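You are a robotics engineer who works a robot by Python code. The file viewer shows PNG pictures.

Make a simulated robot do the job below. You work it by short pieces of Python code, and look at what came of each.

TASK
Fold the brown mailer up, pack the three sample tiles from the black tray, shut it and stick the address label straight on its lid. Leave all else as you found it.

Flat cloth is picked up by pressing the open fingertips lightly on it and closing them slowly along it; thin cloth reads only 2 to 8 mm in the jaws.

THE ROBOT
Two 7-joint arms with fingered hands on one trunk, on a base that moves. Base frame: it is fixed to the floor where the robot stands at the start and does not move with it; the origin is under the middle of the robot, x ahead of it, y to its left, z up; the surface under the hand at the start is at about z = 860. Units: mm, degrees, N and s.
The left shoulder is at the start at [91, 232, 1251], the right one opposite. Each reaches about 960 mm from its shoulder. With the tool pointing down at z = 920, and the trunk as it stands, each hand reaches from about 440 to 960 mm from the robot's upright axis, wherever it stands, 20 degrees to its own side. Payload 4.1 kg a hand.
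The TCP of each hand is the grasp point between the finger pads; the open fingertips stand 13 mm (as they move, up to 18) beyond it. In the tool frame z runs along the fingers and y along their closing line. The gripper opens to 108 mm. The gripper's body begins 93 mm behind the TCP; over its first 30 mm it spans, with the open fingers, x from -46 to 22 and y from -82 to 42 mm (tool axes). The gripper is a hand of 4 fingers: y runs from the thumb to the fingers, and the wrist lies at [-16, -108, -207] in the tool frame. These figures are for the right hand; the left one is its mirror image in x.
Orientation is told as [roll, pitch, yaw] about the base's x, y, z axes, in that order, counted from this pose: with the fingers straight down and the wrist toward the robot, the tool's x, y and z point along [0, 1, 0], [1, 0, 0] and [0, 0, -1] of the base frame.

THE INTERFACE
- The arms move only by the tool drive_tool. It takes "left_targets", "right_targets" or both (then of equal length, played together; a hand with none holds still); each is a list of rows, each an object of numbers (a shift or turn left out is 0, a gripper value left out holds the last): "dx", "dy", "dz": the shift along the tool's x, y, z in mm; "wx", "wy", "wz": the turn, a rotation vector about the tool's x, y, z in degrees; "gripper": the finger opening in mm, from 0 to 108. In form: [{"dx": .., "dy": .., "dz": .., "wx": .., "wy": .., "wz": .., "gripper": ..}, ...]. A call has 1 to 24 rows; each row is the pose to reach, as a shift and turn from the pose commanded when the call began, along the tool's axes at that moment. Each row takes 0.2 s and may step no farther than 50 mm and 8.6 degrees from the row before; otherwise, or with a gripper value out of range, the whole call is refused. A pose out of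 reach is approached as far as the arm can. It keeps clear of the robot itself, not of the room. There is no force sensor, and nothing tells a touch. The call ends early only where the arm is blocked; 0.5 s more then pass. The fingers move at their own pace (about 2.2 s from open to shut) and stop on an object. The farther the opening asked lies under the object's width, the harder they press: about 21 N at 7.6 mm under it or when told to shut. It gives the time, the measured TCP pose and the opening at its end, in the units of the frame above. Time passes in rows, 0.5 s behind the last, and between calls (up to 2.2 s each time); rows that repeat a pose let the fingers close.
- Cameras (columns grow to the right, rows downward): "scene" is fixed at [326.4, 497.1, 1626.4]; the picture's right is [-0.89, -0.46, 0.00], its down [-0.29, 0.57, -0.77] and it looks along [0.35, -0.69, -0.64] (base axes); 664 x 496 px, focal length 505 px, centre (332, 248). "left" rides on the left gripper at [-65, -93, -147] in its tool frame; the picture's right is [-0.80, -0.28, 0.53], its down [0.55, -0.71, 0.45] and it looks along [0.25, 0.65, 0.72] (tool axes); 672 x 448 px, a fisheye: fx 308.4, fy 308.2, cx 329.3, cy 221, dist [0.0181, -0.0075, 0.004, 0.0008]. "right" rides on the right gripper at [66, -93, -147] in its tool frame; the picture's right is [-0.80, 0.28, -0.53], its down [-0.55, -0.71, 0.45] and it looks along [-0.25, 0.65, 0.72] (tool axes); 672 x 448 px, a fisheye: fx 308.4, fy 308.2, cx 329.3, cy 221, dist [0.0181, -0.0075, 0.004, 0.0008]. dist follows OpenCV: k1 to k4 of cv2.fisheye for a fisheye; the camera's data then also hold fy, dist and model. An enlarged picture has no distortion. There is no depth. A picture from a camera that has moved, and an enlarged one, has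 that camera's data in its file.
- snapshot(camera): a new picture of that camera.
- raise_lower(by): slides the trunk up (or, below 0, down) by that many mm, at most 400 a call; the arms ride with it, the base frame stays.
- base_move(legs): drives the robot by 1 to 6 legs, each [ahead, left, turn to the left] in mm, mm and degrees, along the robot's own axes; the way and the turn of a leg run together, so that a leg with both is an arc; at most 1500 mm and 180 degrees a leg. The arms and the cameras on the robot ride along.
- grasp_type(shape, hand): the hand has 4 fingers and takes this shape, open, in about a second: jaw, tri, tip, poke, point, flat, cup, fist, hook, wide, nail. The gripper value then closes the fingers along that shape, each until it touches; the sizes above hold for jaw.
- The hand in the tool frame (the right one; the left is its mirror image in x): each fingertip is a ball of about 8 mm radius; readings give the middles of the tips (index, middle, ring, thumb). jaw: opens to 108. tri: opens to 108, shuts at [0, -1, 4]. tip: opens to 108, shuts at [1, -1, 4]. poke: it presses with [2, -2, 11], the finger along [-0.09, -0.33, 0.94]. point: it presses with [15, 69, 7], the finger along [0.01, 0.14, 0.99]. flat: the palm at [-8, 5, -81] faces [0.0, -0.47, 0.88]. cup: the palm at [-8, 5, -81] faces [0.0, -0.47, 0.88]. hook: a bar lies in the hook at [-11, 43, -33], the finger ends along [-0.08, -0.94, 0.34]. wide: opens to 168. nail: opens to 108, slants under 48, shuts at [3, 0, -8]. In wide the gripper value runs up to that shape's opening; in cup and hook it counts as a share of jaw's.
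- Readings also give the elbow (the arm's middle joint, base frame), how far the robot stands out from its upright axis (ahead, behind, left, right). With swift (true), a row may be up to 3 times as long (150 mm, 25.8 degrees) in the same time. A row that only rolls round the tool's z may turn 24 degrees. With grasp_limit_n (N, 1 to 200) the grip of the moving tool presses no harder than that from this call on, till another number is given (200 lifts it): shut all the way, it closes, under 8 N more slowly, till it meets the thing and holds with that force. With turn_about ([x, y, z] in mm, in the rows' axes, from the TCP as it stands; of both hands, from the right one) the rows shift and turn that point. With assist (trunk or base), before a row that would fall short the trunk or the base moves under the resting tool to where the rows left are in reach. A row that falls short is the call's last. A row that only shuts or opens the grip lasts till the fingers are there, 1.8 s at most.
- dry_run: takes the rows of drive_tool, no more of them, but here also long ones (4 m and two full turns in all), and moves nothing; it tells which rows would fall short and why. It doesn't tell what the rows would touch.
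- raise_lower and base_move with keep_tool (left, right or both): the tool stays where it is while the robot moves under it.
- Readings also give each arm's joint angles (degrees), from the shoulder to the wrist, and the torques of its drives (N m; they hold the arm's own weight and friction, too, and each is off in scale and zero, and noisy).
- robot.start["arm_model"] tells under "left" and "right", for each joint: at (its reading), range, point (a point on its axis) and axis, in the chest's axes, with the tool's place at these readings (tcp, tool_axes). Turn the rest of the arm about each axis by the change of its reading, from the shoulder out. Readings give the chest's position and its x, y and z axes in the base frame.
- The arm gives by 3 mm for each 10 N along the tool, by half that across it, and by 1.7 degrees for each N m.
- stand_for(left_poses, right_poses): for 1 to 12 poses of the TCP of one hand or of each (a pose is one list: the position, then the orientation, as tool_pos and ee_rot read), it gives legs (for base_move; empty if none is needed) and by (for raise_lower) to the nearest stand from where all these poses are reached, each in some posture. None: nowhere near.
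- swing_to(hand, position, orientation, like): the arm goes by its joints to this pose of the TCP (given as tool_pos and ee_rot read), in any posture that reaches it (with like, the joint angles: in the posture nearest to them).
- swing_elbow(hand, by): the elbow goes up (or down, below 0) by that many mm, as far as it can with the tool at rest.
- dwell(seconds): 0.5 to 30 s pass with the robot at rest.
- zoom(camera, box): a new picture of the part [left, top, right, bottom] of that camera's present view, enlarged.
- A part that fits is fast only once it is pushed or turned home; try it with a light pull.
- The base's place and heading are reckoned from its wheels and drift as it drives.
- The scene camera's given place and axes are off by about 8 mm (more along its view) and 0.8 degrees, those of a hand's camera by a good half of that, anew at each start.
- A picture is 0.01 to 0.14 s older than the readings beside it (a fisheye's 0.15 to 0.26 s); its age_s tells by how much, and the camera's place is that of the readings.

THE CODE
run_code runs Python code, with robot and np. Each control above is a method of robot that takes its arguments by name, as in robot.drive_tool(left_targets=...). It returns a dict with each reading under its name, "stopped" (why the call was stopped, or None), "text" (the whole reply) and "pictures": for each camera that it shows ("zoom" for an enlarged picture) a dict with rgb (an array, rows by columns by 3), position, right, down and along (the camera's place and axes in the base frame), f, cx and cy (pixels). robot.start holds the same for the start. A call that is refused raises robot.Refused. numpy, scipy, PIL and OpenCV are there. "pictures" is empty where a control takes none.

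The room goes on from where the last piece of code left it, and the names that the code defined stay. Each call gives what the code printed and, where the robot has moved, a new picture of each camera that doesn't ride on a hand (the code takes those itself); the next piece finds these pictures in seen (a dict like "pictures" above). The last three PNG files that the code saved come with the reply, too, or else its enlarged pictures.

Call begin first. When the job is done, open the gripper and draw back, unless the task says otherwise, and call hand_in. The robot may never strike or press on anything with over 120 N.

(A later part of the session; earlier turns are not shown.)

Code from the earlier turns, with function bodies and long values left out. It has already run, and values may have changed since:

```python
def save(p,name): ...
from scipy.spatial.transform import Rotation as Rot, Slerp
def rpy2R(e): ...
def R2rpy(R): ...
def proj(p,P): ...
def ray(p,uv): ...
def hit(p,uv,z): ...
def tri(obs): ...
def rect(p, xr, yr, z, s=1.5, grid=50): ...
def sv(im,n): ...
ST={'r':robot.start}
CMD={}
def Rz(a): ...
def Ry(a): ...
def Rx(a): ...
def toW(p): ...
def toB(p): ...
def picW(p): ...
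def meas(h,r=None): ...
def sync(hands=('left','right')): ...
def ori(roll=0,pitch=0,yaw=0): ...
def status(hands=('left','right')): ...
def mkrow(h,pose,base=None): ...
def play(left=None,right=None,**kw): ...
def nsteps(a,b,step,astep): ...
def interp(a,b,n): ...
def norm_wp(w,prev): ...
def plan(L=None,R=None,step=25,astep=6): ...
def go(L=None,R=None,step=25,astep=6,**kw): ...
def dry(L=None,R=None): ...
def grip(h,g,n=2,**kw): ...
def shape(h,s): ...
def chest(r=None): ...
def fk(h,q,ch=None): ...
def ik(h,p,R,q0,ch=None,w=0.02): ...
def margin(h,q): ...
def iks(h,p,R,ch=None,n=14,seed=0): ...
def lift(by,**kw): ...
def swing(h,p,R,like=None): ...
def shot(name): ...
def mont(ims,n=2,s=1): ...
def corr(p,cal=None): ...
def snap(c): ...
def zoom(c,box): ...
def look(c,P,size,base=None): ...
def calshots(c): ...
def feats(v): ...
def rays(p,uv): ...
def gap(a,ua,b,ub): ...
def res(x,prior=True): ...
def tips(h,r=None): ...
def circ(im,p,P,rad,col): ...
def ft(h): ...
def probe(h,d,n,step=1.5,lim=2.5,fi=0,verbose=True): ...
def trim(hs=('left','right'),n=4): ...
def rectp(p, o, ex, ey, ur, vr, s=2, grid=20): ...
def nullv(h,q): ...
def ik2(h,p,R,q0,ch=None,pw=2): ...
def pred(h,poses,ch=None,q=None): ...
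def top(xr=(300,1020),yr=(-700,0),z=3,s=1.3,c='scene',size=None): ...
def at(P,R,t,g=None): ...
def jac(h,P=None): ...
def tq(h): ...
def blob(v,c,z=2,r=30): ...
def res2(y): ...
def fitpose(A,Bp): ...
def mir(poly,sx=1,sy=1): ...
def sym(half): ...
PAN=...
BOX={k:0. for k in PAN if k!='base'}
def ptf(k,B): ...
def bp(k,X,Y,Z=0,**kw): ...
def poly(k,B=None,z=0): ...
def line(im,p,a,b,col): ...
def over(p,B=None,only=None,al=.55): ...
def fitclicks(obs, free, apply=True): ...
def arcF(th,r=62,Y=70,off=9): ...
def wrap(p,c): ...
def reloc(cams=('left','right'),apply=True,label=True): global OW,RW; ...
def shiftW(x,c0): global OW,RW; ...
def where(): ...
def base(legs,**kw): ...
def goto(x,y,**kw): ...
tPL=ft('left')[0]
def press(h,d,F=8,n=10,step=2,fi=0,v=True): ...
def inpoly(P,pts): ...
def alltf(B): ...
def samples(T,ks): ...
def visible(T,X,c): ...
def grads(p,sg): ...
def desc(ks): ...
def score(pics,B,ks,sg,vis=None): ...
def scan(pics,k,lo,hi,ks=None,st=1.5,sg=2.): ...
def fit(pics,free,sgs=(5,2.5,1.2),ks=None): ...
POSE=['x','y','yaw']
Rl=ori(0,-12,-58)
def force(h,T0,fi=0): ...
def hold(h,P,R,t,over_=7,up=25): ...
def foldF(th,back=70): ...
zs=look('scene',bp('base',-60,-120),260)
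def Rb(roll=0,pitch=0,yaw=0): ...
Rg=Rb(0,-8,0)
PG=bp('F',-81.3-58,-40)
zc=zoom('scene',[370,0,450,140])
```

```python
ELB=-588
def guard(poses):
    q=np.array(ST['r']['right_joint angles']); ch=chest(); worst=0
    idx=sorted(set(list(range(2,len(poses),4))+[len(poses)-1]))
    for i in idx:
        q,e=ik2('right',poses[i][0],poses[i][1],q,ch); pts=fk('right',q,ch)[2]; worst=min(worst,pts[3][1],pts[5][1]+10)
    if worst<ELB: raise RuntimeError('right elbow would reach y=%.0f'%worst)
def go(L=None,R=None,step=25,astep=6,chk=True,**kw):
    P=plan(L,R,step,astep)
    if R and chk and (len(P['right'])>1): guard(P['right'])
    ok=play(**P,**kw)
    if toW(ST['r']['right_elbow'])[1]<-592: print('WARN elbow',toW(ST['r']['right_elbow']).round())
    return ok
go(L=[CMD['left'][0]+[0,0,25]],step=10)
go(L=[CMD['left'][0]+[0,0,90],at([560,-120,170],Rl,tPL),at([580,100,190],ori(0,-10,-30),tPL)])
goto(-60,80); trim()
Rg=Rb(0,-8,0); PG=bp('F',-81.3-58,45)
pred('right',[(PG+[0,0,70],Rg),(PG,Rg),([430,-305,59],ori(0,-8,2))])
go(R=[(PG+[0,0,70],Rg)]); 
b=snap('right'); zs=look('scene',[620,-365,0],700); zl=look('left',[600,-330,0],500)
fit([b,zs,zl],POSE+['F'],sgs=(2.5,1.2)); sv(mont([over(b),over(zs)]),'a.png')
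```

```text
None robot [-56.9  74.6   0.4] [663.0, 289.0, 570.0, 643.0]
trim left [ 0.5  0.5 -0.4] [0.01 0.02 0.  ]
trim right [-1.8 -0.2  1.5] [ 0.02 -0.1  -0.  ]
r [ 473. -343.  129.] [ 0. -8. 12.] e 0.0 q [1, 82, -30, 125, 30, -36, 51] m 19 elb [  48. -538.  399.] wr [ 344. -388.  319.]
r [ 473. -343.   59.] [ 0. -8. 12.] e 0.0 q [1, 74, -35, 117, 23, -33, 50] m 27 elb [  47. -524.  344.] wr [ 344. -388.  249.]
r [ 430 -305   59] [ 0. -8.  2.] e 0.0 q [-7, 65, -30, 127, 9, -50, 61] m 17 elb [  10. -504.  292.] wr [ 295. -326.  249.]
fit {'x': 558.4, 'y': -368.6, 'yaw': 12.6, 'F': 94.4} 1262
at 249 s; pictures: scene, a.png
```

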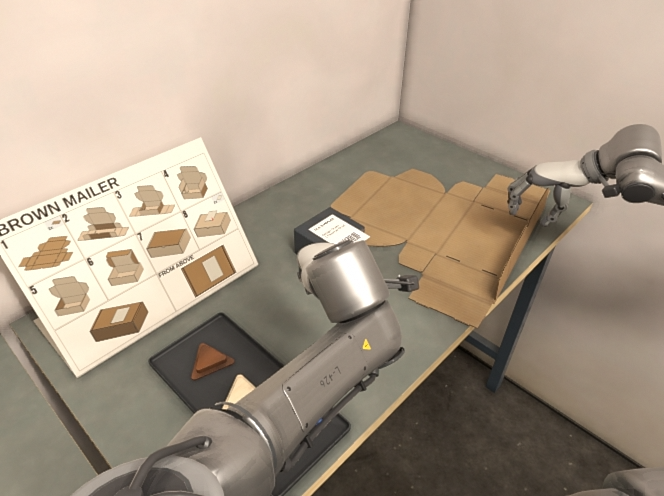

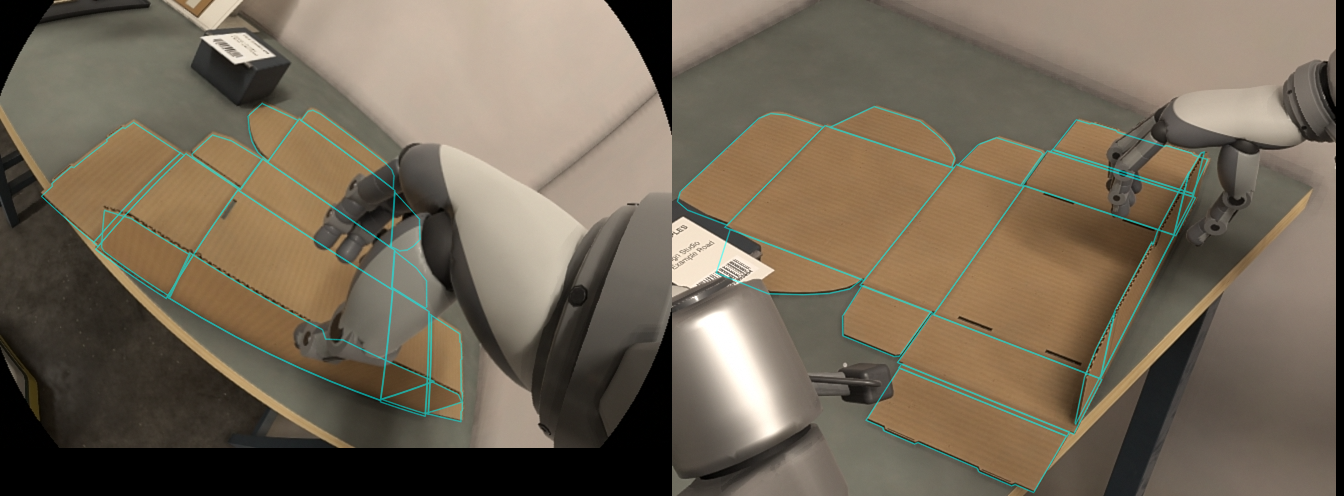

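```python
def carry(h,x,y,yaw,n=None,dz=0):
    # waypoints that move the box pose with the hand rigidly
    p0,R0_=CMD[h]; c0=np.array([BOX['x'],BOX['y'],0]); c1=np.array([x,y,dz]); da=yaw-BOX['yaw']
    n=n or max(2,int(max(np.linalg.norm(c1-c0)/15,abs(da)/3))+1)
    return [(c0+(c1-c0)*s+Rz(da*s)@(p0-c0),Rz(da*s)@R0_) for s in np.arange(1,n+1)/n]
Rg=Rb(0,0,0); PG=bp('F',-81.3-60,48)
go(R=[(PG+[0,0,60],Rg),(PG,Rg)],step=15); grip('right',0,n=3,grasp_limit_n=10); status(['right']); print(ft('right'))
go(R=carry('right',505,-345,2),step=15); BOX.update(x=505,y=-345,yaw=2); status(['right'])
b=snap('right'); zs=look('scene',[600,-345,0],700); zl=look('left',[600,-330,0],500)
fit([b,zs,zl],POSE); fit([b,zs,zl],POSE+['F'],sgs=(2.5,1.2)); sv(mont([over(b),over(zs)]),'a.png')
```

```text
R [ 474.1 -336.9   59.9] [ 0.4 -0.3 12.7] w 0.0 jaw err [ 1.1  1.6 -0.9] [ 0.5 -0.2  0.1] elb [  39. -469.  237.] q [-2, 54, -12, 119, 40, -61, 20]
[[  8.9   3.4   3.5]
 [-10.1   4.4   3.9]
 [-26.9   3.    1.2]
 [  1.  -10.6   3.2]]
R [ 426.8 -299.5   61.7] [0.5 0.1 1.8] w 0.0 jaw err [0.1 0.2 0.9] [ 0.5  0.1 -0.2] elb [   6. -438.  200.] q [-7, 47, -13, 130, 24, -71, 35]
fit {'x': 502.8, 'y': -352.6, 'yaw': 1.5} 1254
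fit {'x': 502.9, 'y': -350.7, 'yaw': 1.4, 'F': 93.0} 1276
at 256 s; pictures: scene, a.png
```

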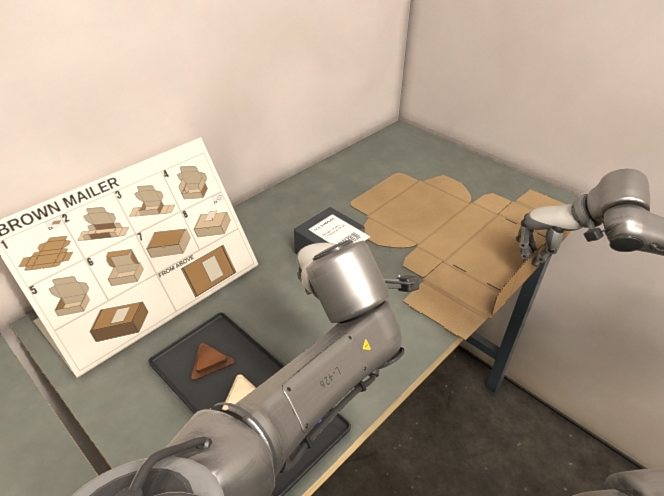

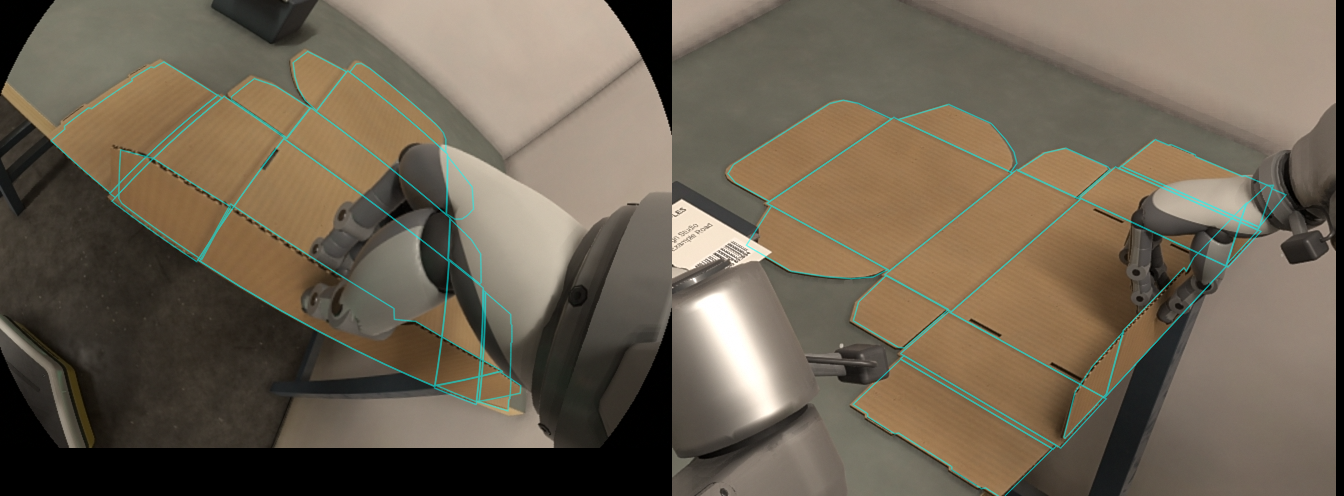

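```python
grip('right',50,grasp_limit_n=200)
go(R=[CMD['right'][0]+[0,0,70],([640,-330,140],ori(0,-5,0))])
shape('right','nail'); grip('right',46)
go(L=[at([520,100,190],ori(0,-10,-30),tPL)])
goto(60,60); trim(); status(); print(ft('right'))
b=snap('right'); zs=look('scene',[600,-345,0],700); zl=look('left',[600,-330,0],500)
fit([b,zs,zl],POSE+['F'],sgs=(2.5,1.2))
tN=ft('right')[0]; Rn=Rb(0,6,0)
pred('right',[at(bp('tuck',410,0,9),Rn,tN),at(bp('tuck',392,0,0,B=45),Rb(0,-15,0),tN),at(bp('tuck',392,0,0,B=85),Rb(0,-30,0),tN)])
pred('left',[at(bp('base',0,50,9),Rl,tPL)])
sv(mont([over(b),over(zs)]),'a.png')
```

```text
None robot [54.8 62.6  0.5] [760.0, 289.0, 519.0, 581.0]
trim left [0.7 0.3 0.4] [0. 0. 0.]
trim right [-1.2 -0.6  0.5] [-0.   0.1 -0. ]
L [627.7  90.9 191.2] [ -0.1 -10.  -30. ] w 0.0 poke err [ 0.8 -0.1 -0.3] [0. 0. 0.] elb [453. 512. 411.] q [67, 50, -86, 128, 21, -62, 80]
R [ 749.2 -342.5  140.1] [ 0.1 -4.9  0. ] w 45.8 nail err [-0.2 -0.1  0.6] [-0.  0. -0.] elb [ 302. -435.  241.] q [24, 46, -17, 101, 33, -70, 29]
[[  1.2  31.7  -8. ]
 [-10.   -3.4 -51. ]
 [-27.   -7.1 -59.1]
 [ -2.3 -31.3  -8.9]]
fit {'x': 503.1, 'y': -345.0, 'yaw': 1.3, 'F': 89.5} 936
r [ 881. -338.    5.] [0. 6. 1.] e 0.0 q [58, 30, -46, 27, 61, -44, 3] m 25 elb [ 475. -283.  322.] wr [ 795. -356.  222.]
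r [ 776. -340.  205.] [  0. -15.   1.] e 0.0 q [30, 61, -32, 104, 34, -53, 45] m 40 elb [ 305. -486.  326.] wr [ 618. -360.  377.]
r [ 588. -344.  288.] [  0. -30.   1.] e 0.0 q [-11, 68, -1, 139, 16, -51, 57] m 5 elb [ 108. -530.  325.] wr [ 391. -365.  413.]
l [ 504. -293.   13.] [  0. -12. -58.] e 0.0 q [41, -12, -77, 73, 6, -49, 42] m 11 elb [353. 170. 187.] wr [ 438. -158.  193.]
at 269 s; pictures: scene, a.png
```

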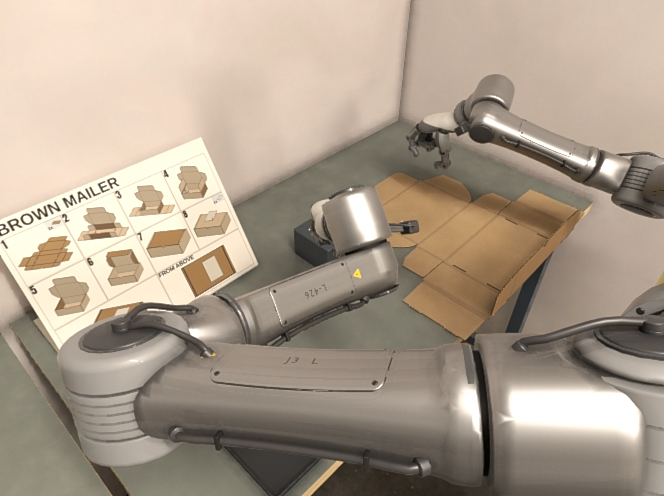

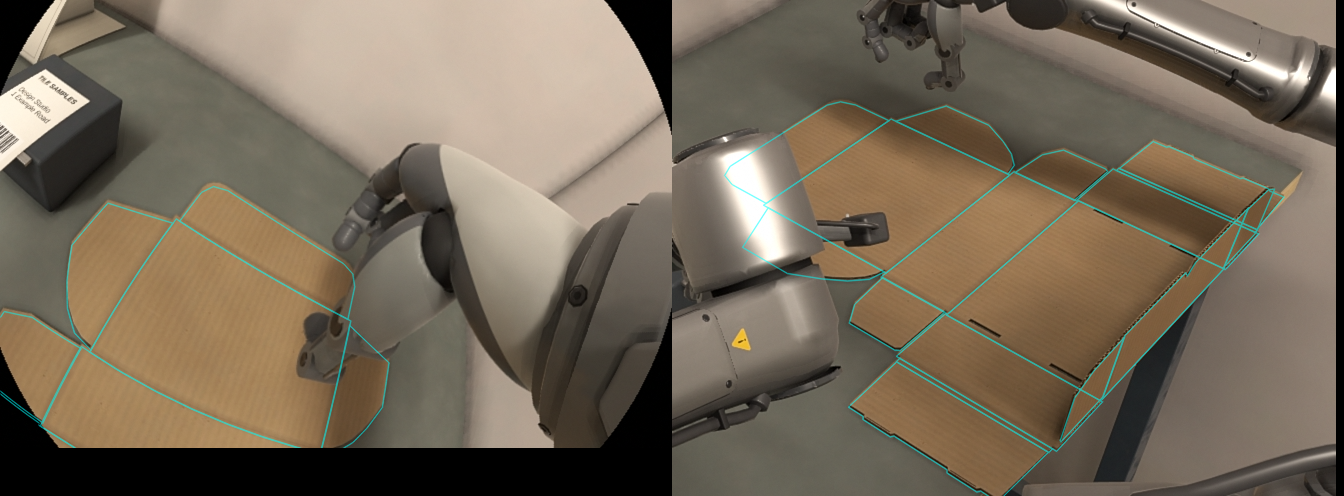

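```python
reloc()
b=snap('right'); zs=look('scene',[600,-345,0],700); zl=look('left',[600,-330,0],500); zr=look('right',bp('lid',300,60),330)
for p in (b,zr,zs,zl):
    k=dict(BOX); fit([p],POSE,sgs=(4,2.5,1.2)); BOX.update(k)
sv(mont([over(zr),over(zl)]),'a.png')
```

```text
reloc 14 14 [-0.71 -2.49 -0.12] sd [0.81 0.57 0.11] rms 0.78
fit {'x': 504.2, 'y': -343.2, 'yaw': 0.9} 152
fit {'x': 505.1, 'y': -346.5, 'yaw': 1.5} 74
fit {'x': 503.1, 'y': -350.4, 'yaw': 1.2} 493
fit {'x': 505.8, 'y': -354.4, 'yaw': 1.6} 305
at 269 s; pictures: scene, a.png
```

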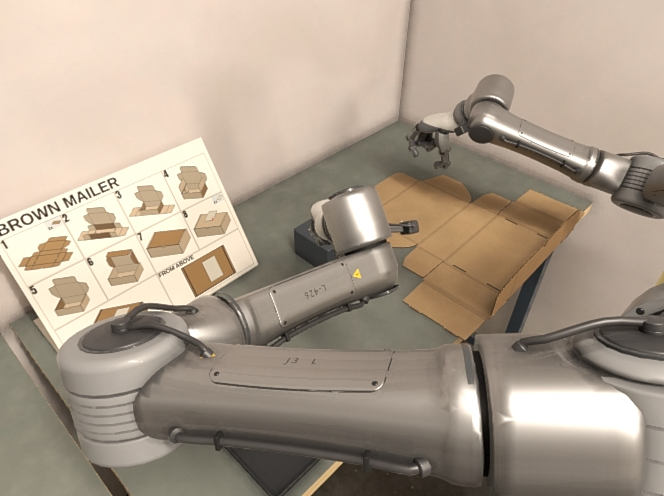

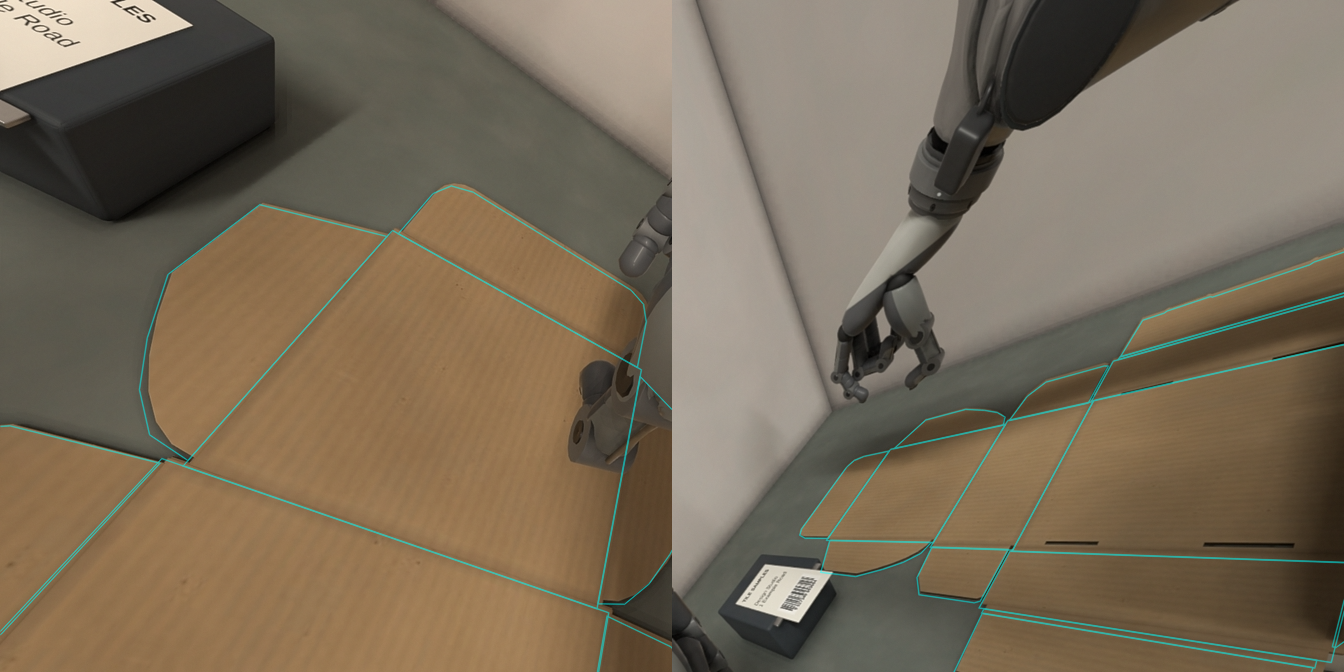

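```python
BOX.update(x=504,y=-349,yaw=1.4,F=93)
PH=bp('base',0,55)
go(L=[at([540,-120,170],Rl,tPL),at(PH+[0,0,120],Rl,tPL)]); hold('left',PH,Rl,tPL,over_=6); status(['left'])
Rn=Rb(0,6,0)
go(R=[at(bp('tuck',412,0,50),Rn,tN),at(bp('tuck',412,0,15),Rn,tN)],step=20); status(['right'])
press('right',[0,0,-1],F=2.5,n=8,step=1.5)
zl=look('left',tips('right')[0],110); zs=look('scene',tips('right')[0],130); zr=look('right',tips('right')[0],70)
sv(mont([zl['rgb'],zs['rgb'],zr['rgb']],3,.7),'a.png')
```

```text
L [ 504.5 -293.3   13.6] [  0.  -12.4 -58.1] w 0.0 poke err [ 0.2 -1.8  5.6] [-0.3 -0.2 -0.1] elb [447. 170. 286.] q [64, -6, -101, 75, 10, -42, 78]
R [ 889.3 -342.8   11. ] [0.  5.9 1.1] w 45.8 nail err [ 5.7 -1.9 -0.4] [ 0.  -0.1 -0.3] elb [ 484. -263.  340.] q [61, 27, -47, 20, 65, -42, -2]
0 tip [ 920.  -340.7   13.4] [ 1.2 31.7 -8. ] F [-0.4  0.3  0.6] e [ 4.2 -1.6 -1.2]
1 tip [ 919.3 -340.5   11.9] [ 1.2 31.7 -8. ] F [-1.2  0.   2.1] e [ 3.5 -1.4 -1.2]
2 tip [ 921.1 -341.    10.4] [ 1.2 31.7 -8. ] F [-0.9  0.9  2.2] e [ 5.2 -1.9 -1.1]
3 tip [ 919.9 -338.2    9.5] [ 1.2 31.7 -8. ] F [-7.5  2.9  7.2] e [ 4.1  0.8 -0.6]
at 283 s; pictures: scene, a.png
```

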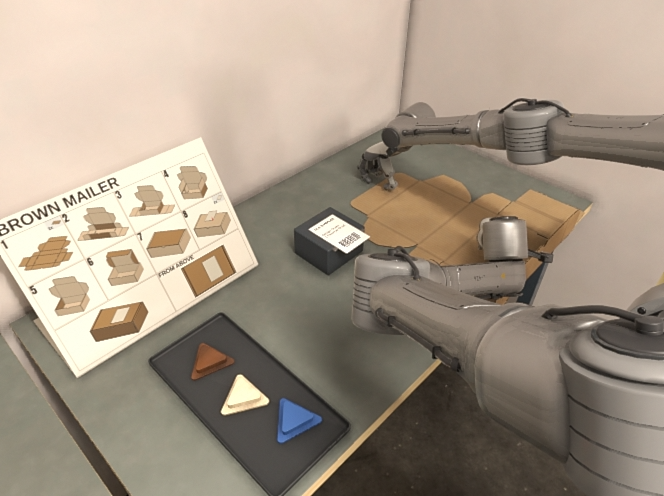

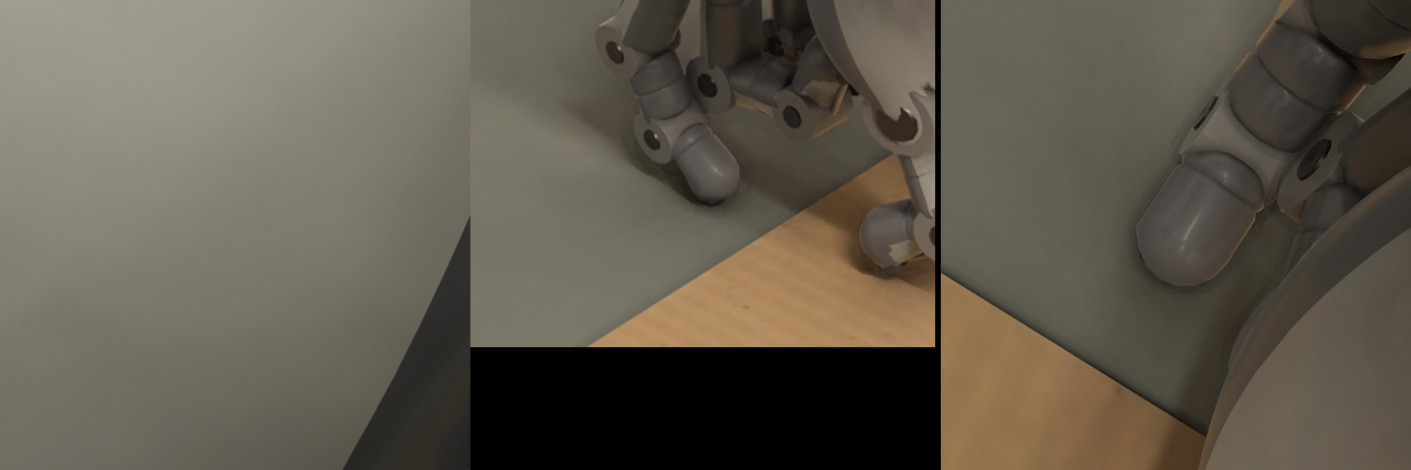

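```python
def rel(h,d,step=5,**kw): return go(**{h[0].upper():[CMD[h][0]+np.array(d,float)]},step=step,chk=False,**kw)
def pr(h,fi=0): print(h[0],'tip',tips(h)[fi].round(1),ft(h)[fi],'e',(meas(h)[0]-CMD[h][0]).round(1))
rel('right',[0,0,-2.5]); pr('right'); ims=[]
for d in (-12,-4,-4,-3):
    rel('right',[d,0,0],step=4); pr('right')
    ims.append(look('scene',[897,-340,5],110)['rgb'])
sv(mont(ims,2,.8),'a.png'); sv(look('right',[897,-340,3],80)['rgb'],'b.png')
```

```text
r tip [ 918.1 -341.9    9.1] [-0.5 29.8 -8.7] e [ 4.  -1.1  0.6]
r tip [ 906.2 -341.4    7.6] [ 0.2 30.4 -6.5] e [ 3.7 -1.3  1.3]
r tip [ 900.9 -341.4    7.1] [ 0.2 30.4 -6.5] e [ 2.4 -1.4  0.8]
r tip [ 898.7 -340.1    9.2] [-0.5 32.1 -7.5] e [2.5 0.6 2. ]
r tip [ 897.9 -337.4    9. ] [ 0.8 33.3 -7.5] e [3.5 2.  1.9]
at 286 s; pictures: scene, a.png, b.png
```

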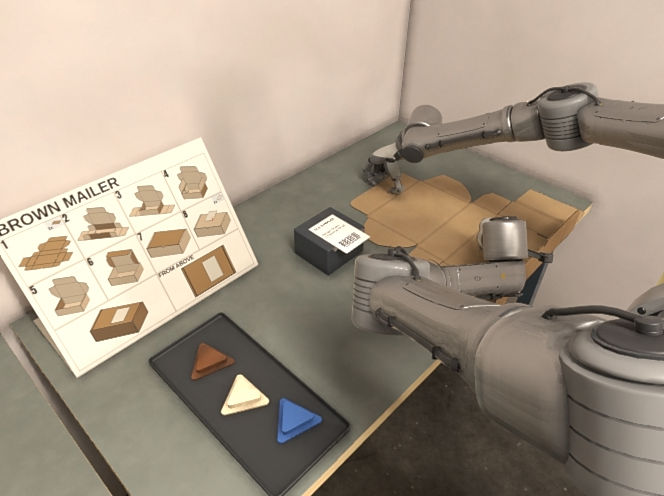

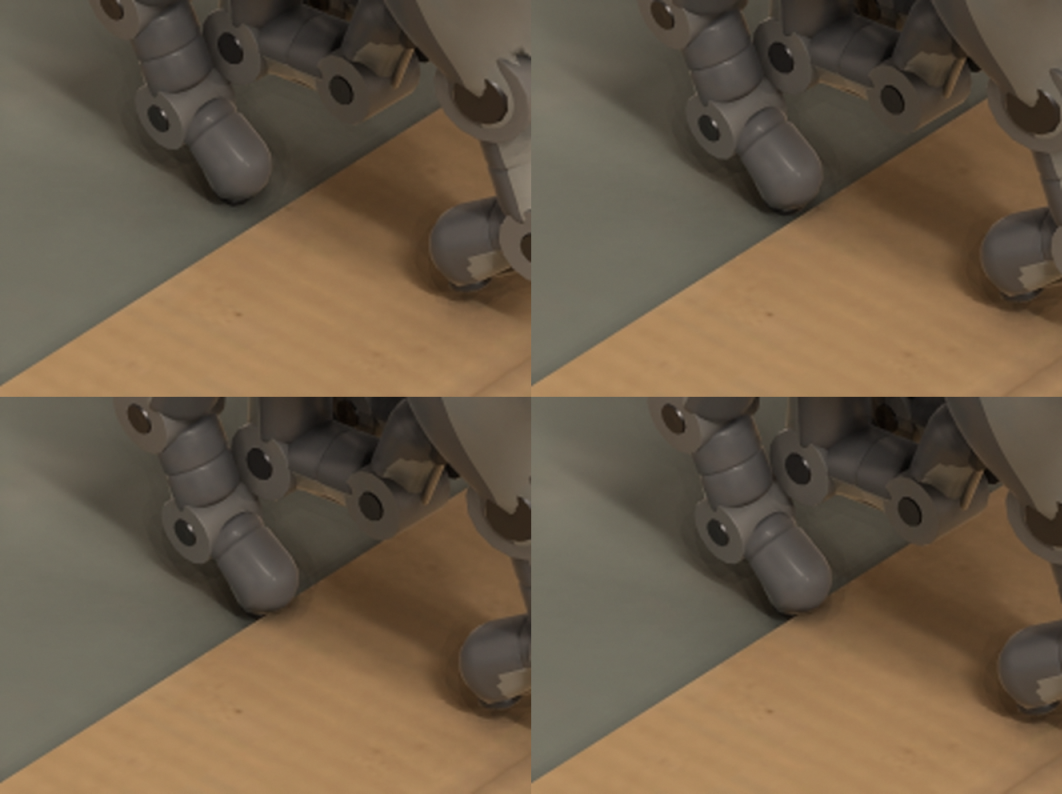

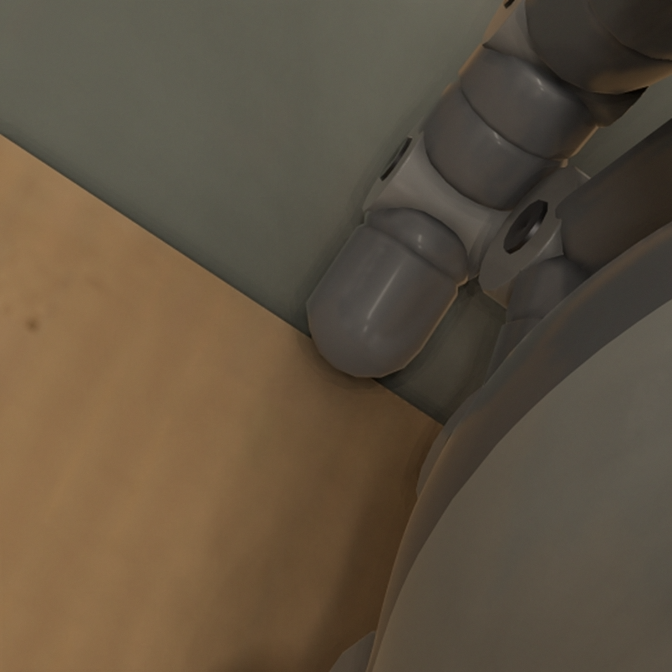

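```python
ims=[]
for d in ([-1,0,6],[-1,0,12]):
    rel('right',d,step=2.5); pr('right'); ims.append(look('scene',[880,-330,10],200)['rgb'])
sv(mont(ims,2,.9),'a.png')
```

```text
r tip [ 884.8 -339.9   12.9] [-0.1 25.  -7.7] e [-0.4  0.5 -1.1]
r tip [ 891.  -339.3   24.9] [ 0.3 30.6 -7.6] e [ 1.2  0.7 -0.4]
at 288 s; pictures: scene, a.png
```

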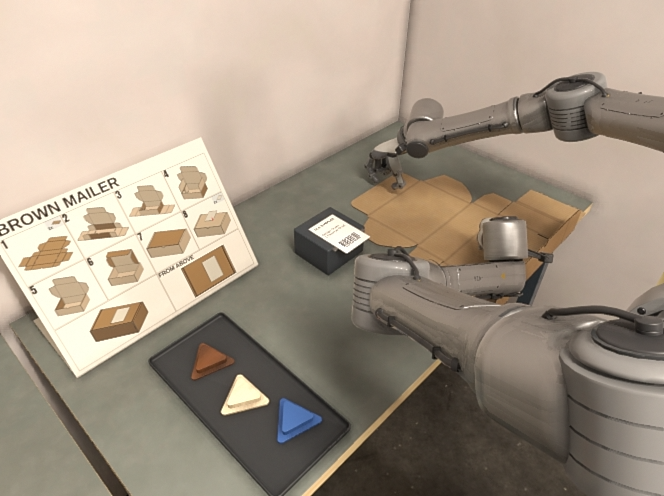

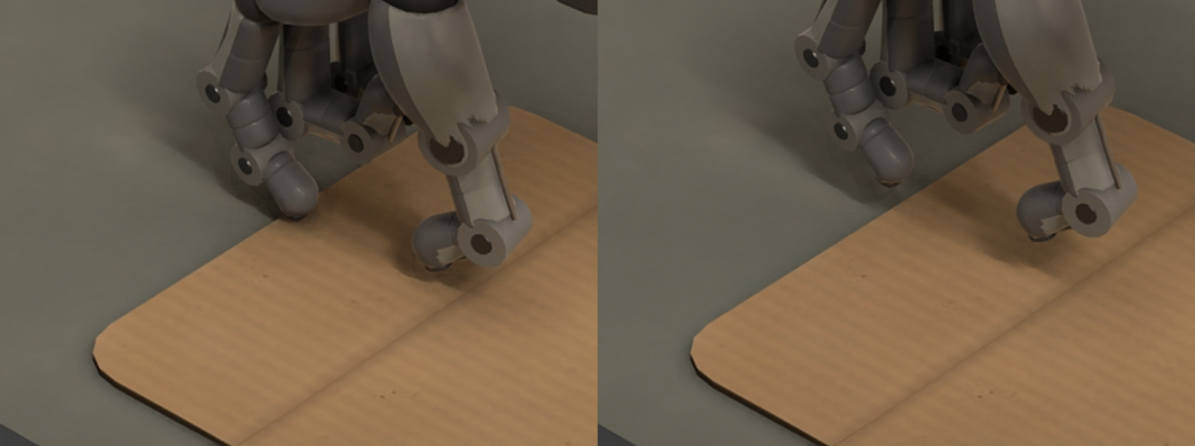

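```python
rel('left',[0,0,25],step=10)
Rl2=ori(0,-12,-30)
go(L=[CMD['left'][0]+[0,0,95],at([450,-100,130],Rl2,tPL)])
go(R=[at(bp('tuck',408,0,25),Rn,tN),at(bp('tuck',408,0,6),Rn,tN)],step=6); pr('right')
rel('right',[-46,0,0],step=5); pr('right')
rel('right',[8,0,0]); rel('right',[10,0,40],step=15)
BOX['x']-=28
b=snap('right'); zs=look('scene',[600,-345,0],700); zl=snap('left')
fit([zs,zl],POSE); fit([zs,zl],POSE+['F'],sgs=(2.5,1.2)); sv(mont([over(zl),over(zs)]),'a.png')
```

```text
r tip [ 912.3 -340.2    8. ] [ 0.  29.5 -7.7] e [2.7 0.1 0.9]
r tip [ 867.  -340.9    7.3] [ 0.2 29.5 -6.3] e [ 3.5 -0.7  1.5]
fit {'x': 471.6, 'y': -351.6, 'yaw': 1.1} 817
fit {'x': 472.2, 'y': -351.2, 'yaw': 1.0, 'F': 89.7} 828
at 299 s; pictures: scene, a.png
```

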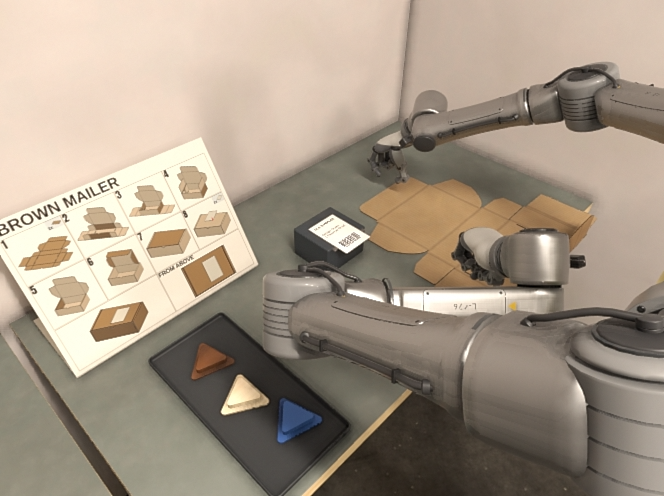

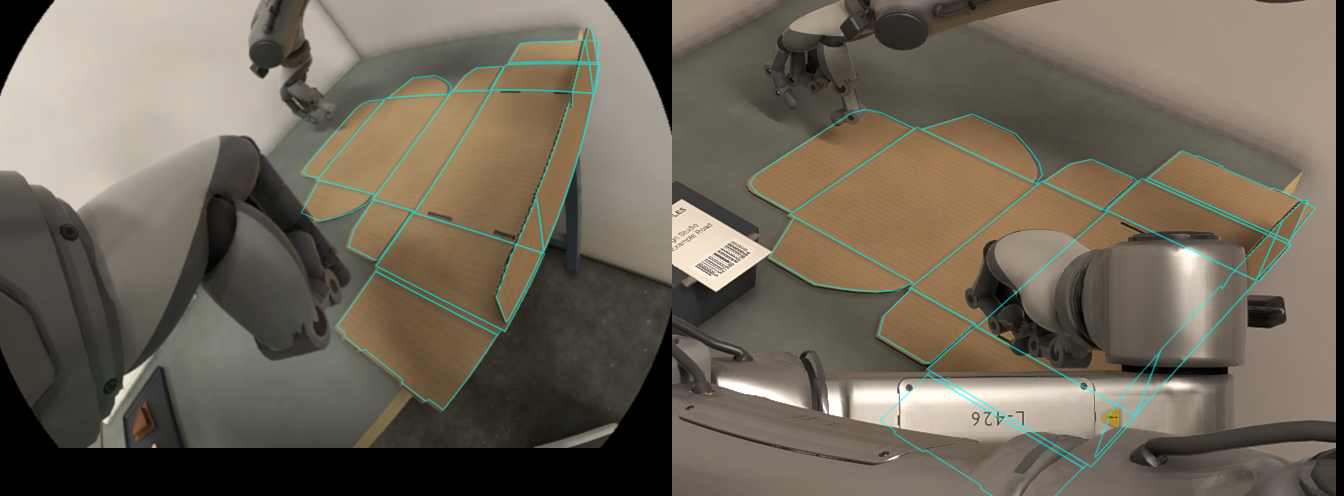

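```python
BOX['tilt']=0.; BOX['F']=92
_ptf=ptf
def ptf(k,B):
    if k=='base':
        R,t=Rz(B['yaw']),np.array([B['x'],B['y'],B['z']])
        if B.get('tilt',0):
            Rt=Ry(-B['tilt']); e=np.array([436.,0,0]); R,t=Rt@R,e+Rt@(t-e)
        return R,t
    par,h,d,_=PAN[k]; R,t=ptf(par,B); h=np.r_[h,0.]; ax=np.cross(np.r_[d,0.],[0,0,1.]); Ri=Rot.from_rotvec(ax*np.radians(B[k])).as_matrix()
    return R@Ri,t+R@(h-Ri@h)
Rn=Rb(0,12,0)
go(R=[at([880,-342,170],Rn,tN)])
PS=bp('iL',-65,248,0); print(PS)
pred('left',[at(PS,Rl2,tPL)])
go(L=[at(PS+[0,0,60],Rl2,tPL),at(PS+[0,0,14],Rl2,tPL)],step=15); pr('left')
for k in range(3):
    rel('left',[0,0,-4],step=2); pr('left')
zs=look('scene',[650,-345,30],700); zl=snap('left'); b=snap('right')
scan([zs,zl],'tilt',0,25,ks=['base','B','eBL','eBR','oR','iR','F']); scan([zs,zl],'B',-15,2); fit([zs,zl],['x','tilt','B'])
sv(mont([over(zl),over(zs)]),'a.png')
```

```text
[ 403.08407945 -104.30878635    1.        ]
l [ 403. -101.    4.] [  0. -12. -30.] e 0.0 q [4, 2, -75, 107, -31, -71, 47] m 25 elb [155. 281.  86.] wr [282. -13. 184.]
l tip [ 402.5 -104.7   14.2] [-1.6  0.2  3.4] e [-0.8 -1.5 -0.5]
l tip [ 403.5 -104.6   10.5] [-1.6  0.2  3.4] e [ 0.1 -1.4 -0.2]
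l tip [ 403.5 -106.3    7.7] [-3.4  0.4  3.1] e [ 1.  -1.5  0.6]
l tip [ 401.8 -103.9    3.4] [-2.  -1.   3.6] e [-0.4 -0.9  1.1]
fit {'x': 471.8, 'tilt': 12.6, 'B': -3.2} 841
at 306 s; pictures: scene, a.png
```

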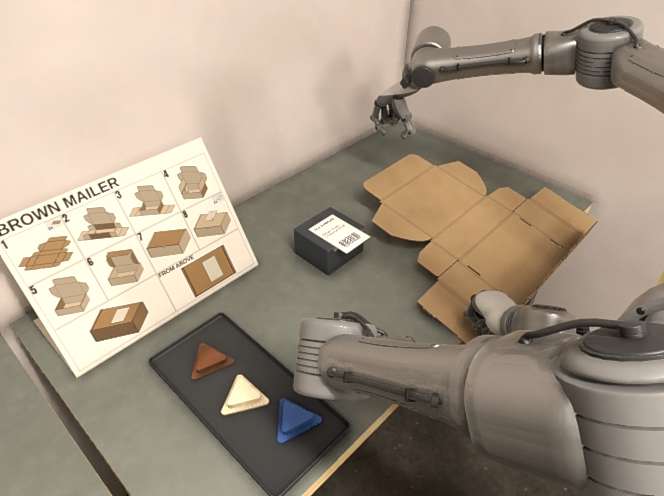

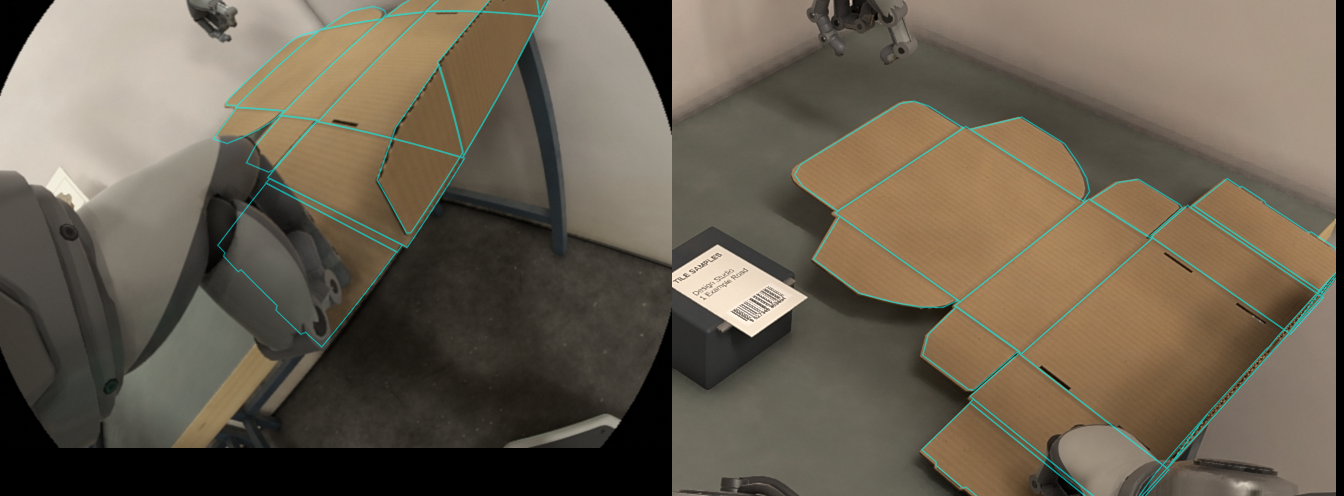

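```python
trim('right')
tN=ft('right')[0]; Rn=Rb(0,18,0); YH=45
W_=[at(bp('tuck',408,YH,50),Rn,tN),at(bp('tuck',408,YH,-15),Rn,tN),at(bp('tuck',373,YH,-17),Rn,tN)]
pred('right',W_); print(dry(R=W_)['text'].split('\n')[0])
go(R=W_[:2],step=10); pr('right'); a=look('scene',bp('tuck',380,YH),220)['rgb']
go(R=W_[2:],step=6); pr('right'); b=look('scene',bp('tuck',380,YH),220)['rgb']
sv(mont([a,b],2,.9),'a.png')
```

```text
trim right [ 1.1  0.8 -0.1] [ 0.11 -0.47  0.31]
r [ 832. -299.  131.] [-0. 18.  1.] e 0.0 q [57, 42, -43, 62, 57, -75, 23] m 40 elb [ 453. -359.  351.] wr [ 793. -316.  362.]
r [ 842. -299.   67.] [-0. 18.  1.] e 0.0 q [56, 35, -42, 49, 54, -68, 17] m 47 elb [ 462. -322.  326.] wr [ 803. -316.  298.]
r [ 808. -300.   60.] [-0. 18.  1.] e 0.0 q [50, 41, -45, 64, 55, -69, 25] m 46 elb [ 431. -366.  314.] wr [ 769. -316.  290.]
every row is in reach
r tip [ 873.8 -299.3   61.7] [-0.8 31.1 -7.3] e [-0.3  0.2 -2.7]
r tip [ 838.1 -300.6   55.9] [-0.8 31.1 -7.3] e [-1.8 -0.5 -0.9]
at 314 s; pictures: scene, a.png
```

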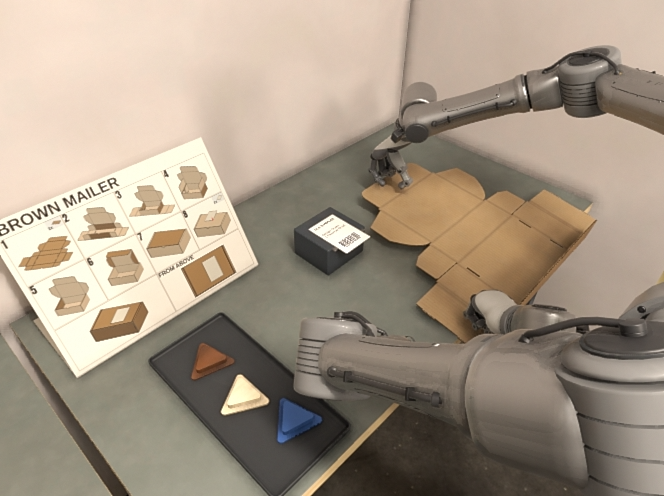

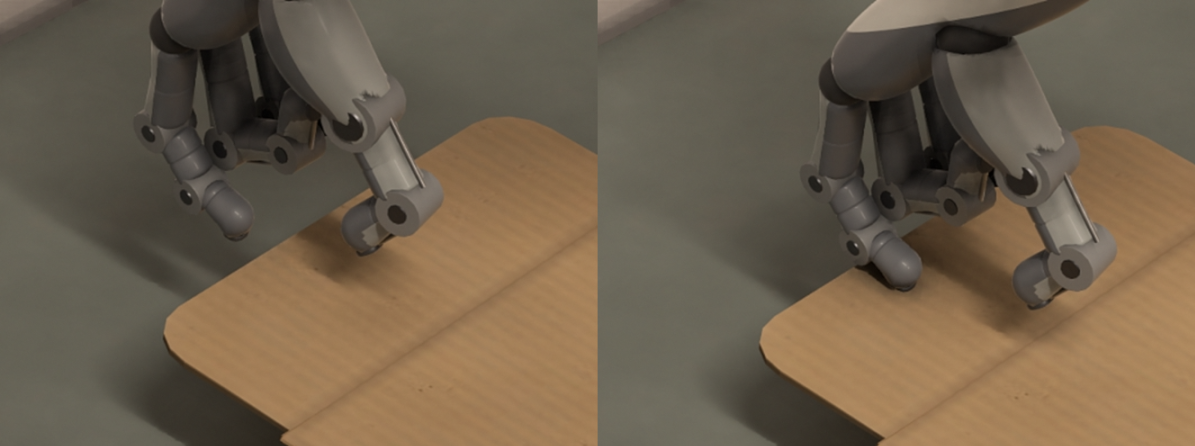

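```python
rel('right',[40,0,50],step=10)
zs=look('scene',bp('lid',280,0),420); zr=look('right',bp('lid',340,60),260); zl=look('left',bp('lid',200,60),450)
BOX['lid']=-3; fit([zs,zr,zl],['x','y','yaw','tilt','B','lid','tuck'])
print(bp('tuck',392,YH))
sv(mont([over(zr),over(zs)]),'a.png')
```

```text
fit {'x': 472.3, 'y': -350.4, 'yaw': 1.2, 'tilt': 11.2, 'B': -3.5, 'lid': -1.8, 'tuck': 2.7} 450
[ 858.56430216 -297.40235959   61.1036712 ]
at 315 s; pictures: scene, a.png
```

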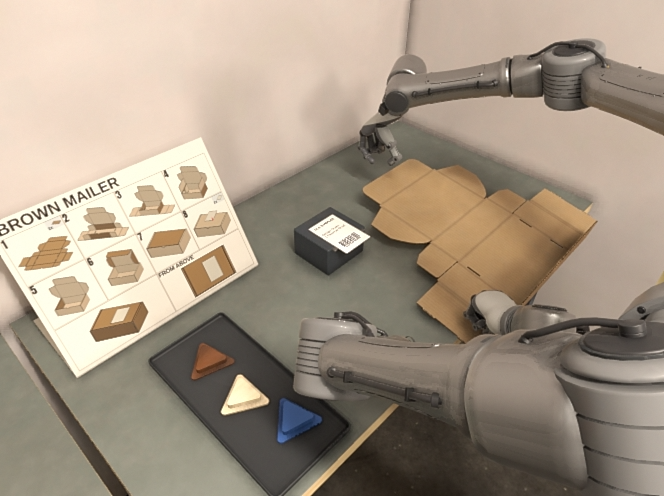

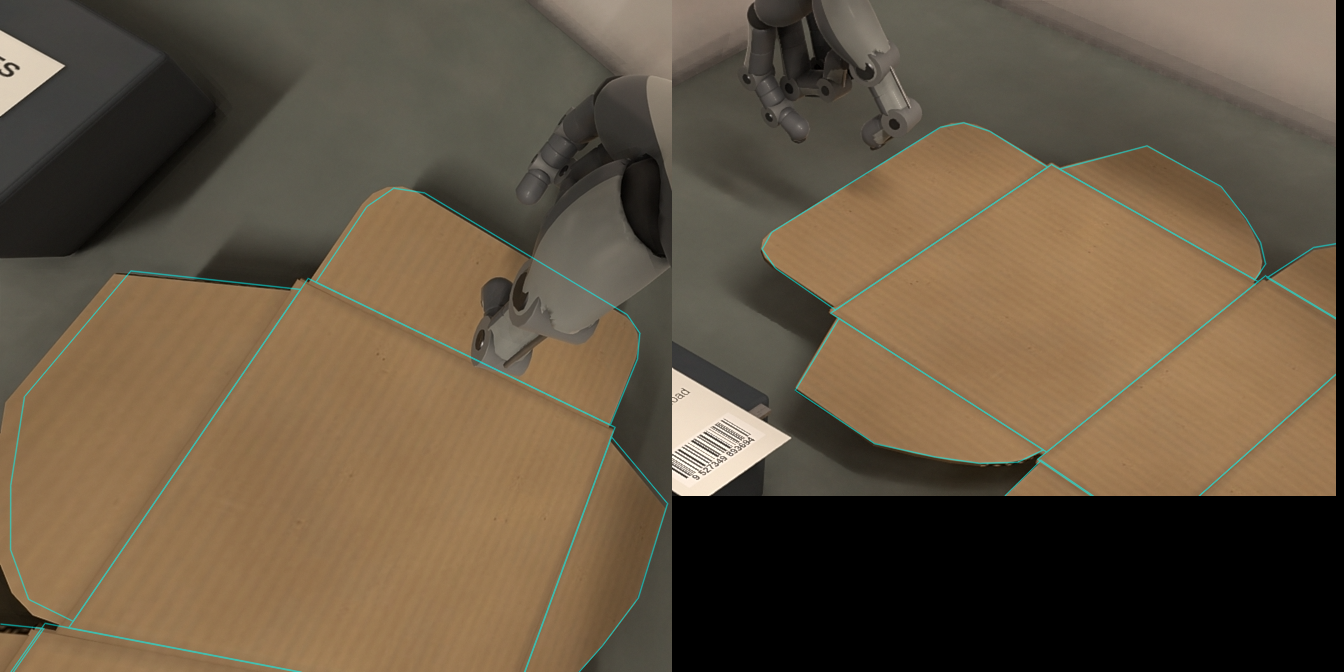

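```python
rel('left',[0,0,-2],step=2); pr('left')
zs=look('scene',bp('lid',280,0),420); zr=look('right',bp('lid',340,60),260); zl=look('left',bp('lid',200,60),450)
scan([zs,zl],'tilt',9,20,ks=list(PAN),st=.7); fit([zs,zr,zl],['x','tilt']); print(bp('tuck',392,YH))
W_=[at(bp('tuck',410,YH,40),Rn,tN),at(bp('tuck',410,YH,-27),Rn,tN),at(bp('tuck',374,YH,-24),Rn,tN)]
go(R=W_[:2],step=10); pr('right'); a=look('scene',bp('tuck',380,YH),220)['rgb']
go(R=W_[2:],step=6); pr('right'); b=look('scene',bp('tuck',380,YH),220)['rgb']
sv(mont([a,b],2,.9),'a.png')
```

```text
l tip [ 404.8 -106.9    1.2] [-1.9  2.   5. ] e [-0.2 -2.4  1.7]
fit {'x': 472.2, 'tilt': 17.3} 302
[ 849.43880845 -297.40235959  106.19685643]
r tip [ 874.6 -296.    84.5] [-0.8 31.1 -7.3] e [0.9 1.1 0.1]
r tip [ 837.5 -299.1   78.2] [-0.8 31.1 -7.3] e [-0.6 -1.2 -0.1]
at 321 s; pictures: scene, a.png
```

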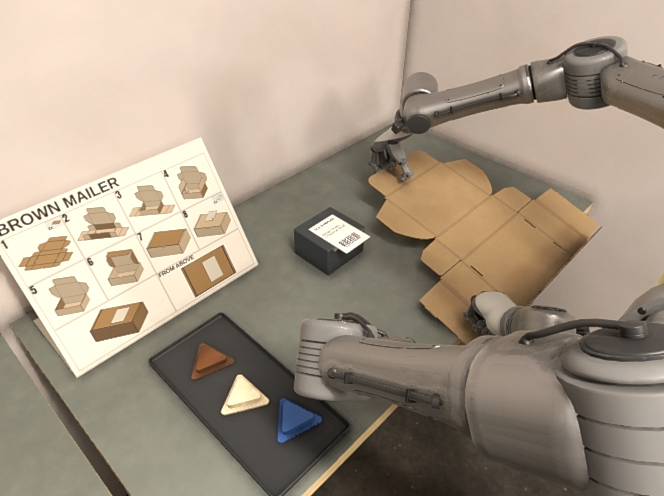

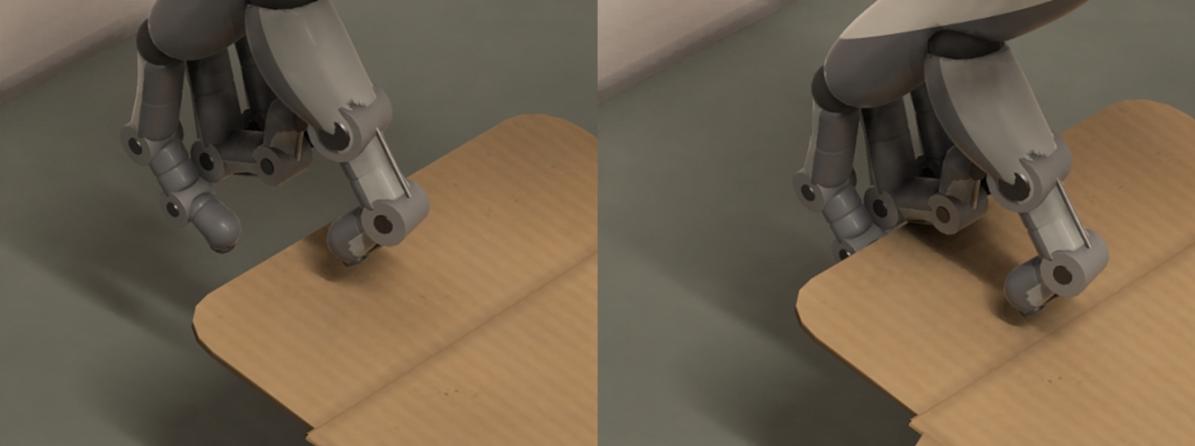

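```python
rel('right',[-5,0,3]); 
rel('left',[0,0,14],step=2); 
go(L=[CMD['left'][0]+[0,0,110]],step=20)
PH=bp('base',8,55,tilt=0)
go(L=[at(PH+[0,30,130],Rl,tPL),at(PH+[0,0,120],Rl,tPL),at(PH+[0,0,35],Rl,tPL)],step=20); status(['left'])
go(L=[at([PH[0],PH[1],3],Rl,tPL)],step=3); status(['left']); pr('right')
zs=look('scene',bp('lid',200,0),560); zr=look('right',bp('lid',300,60),300); zl=snap('left')
BOX.update(tilt=0,B=15,lid=3,tuck=0); scan([zs,zr],'B',5,25); fit([zs,zr,zl],POSE+['B','lid'])
sv(mont([over(zl),over(zs)]),'a.png'); sv(look('scene',tips('right')[0],200)['rgb'],'b.png')
```

```text
L [ 483.4 -292.1   39.7] [  0.2 -12.2 -57.7] w 0.0 poke err [2.7 0.6 0.7] [-0.1 -0.3  0.3] elb [456. 172. 301.] q [68, -5, -101, 83, 11, -48, 81]
L [ 481.  -293.1   13.6] [  0.1 -12.5 -57.7] w 0.0 poke err [ 0.3 -0.3  7.6] [-0.4 -0.3  0.3] elb [444. 171. 280.] q [64, -7, -102, 79, 8, -46, 81]
r tip [ 832.8 -296.6   81.4] [-0.4 31.1 -8.3] e [-0.6  0.9 -0.8]
fit {'x': 475.4, 'y': -354.8, 'yaw': 2.0, 'B': 17.4, 'lid': 1.6} 308
at 331 s; pictures: scene, a.png, b.png
```

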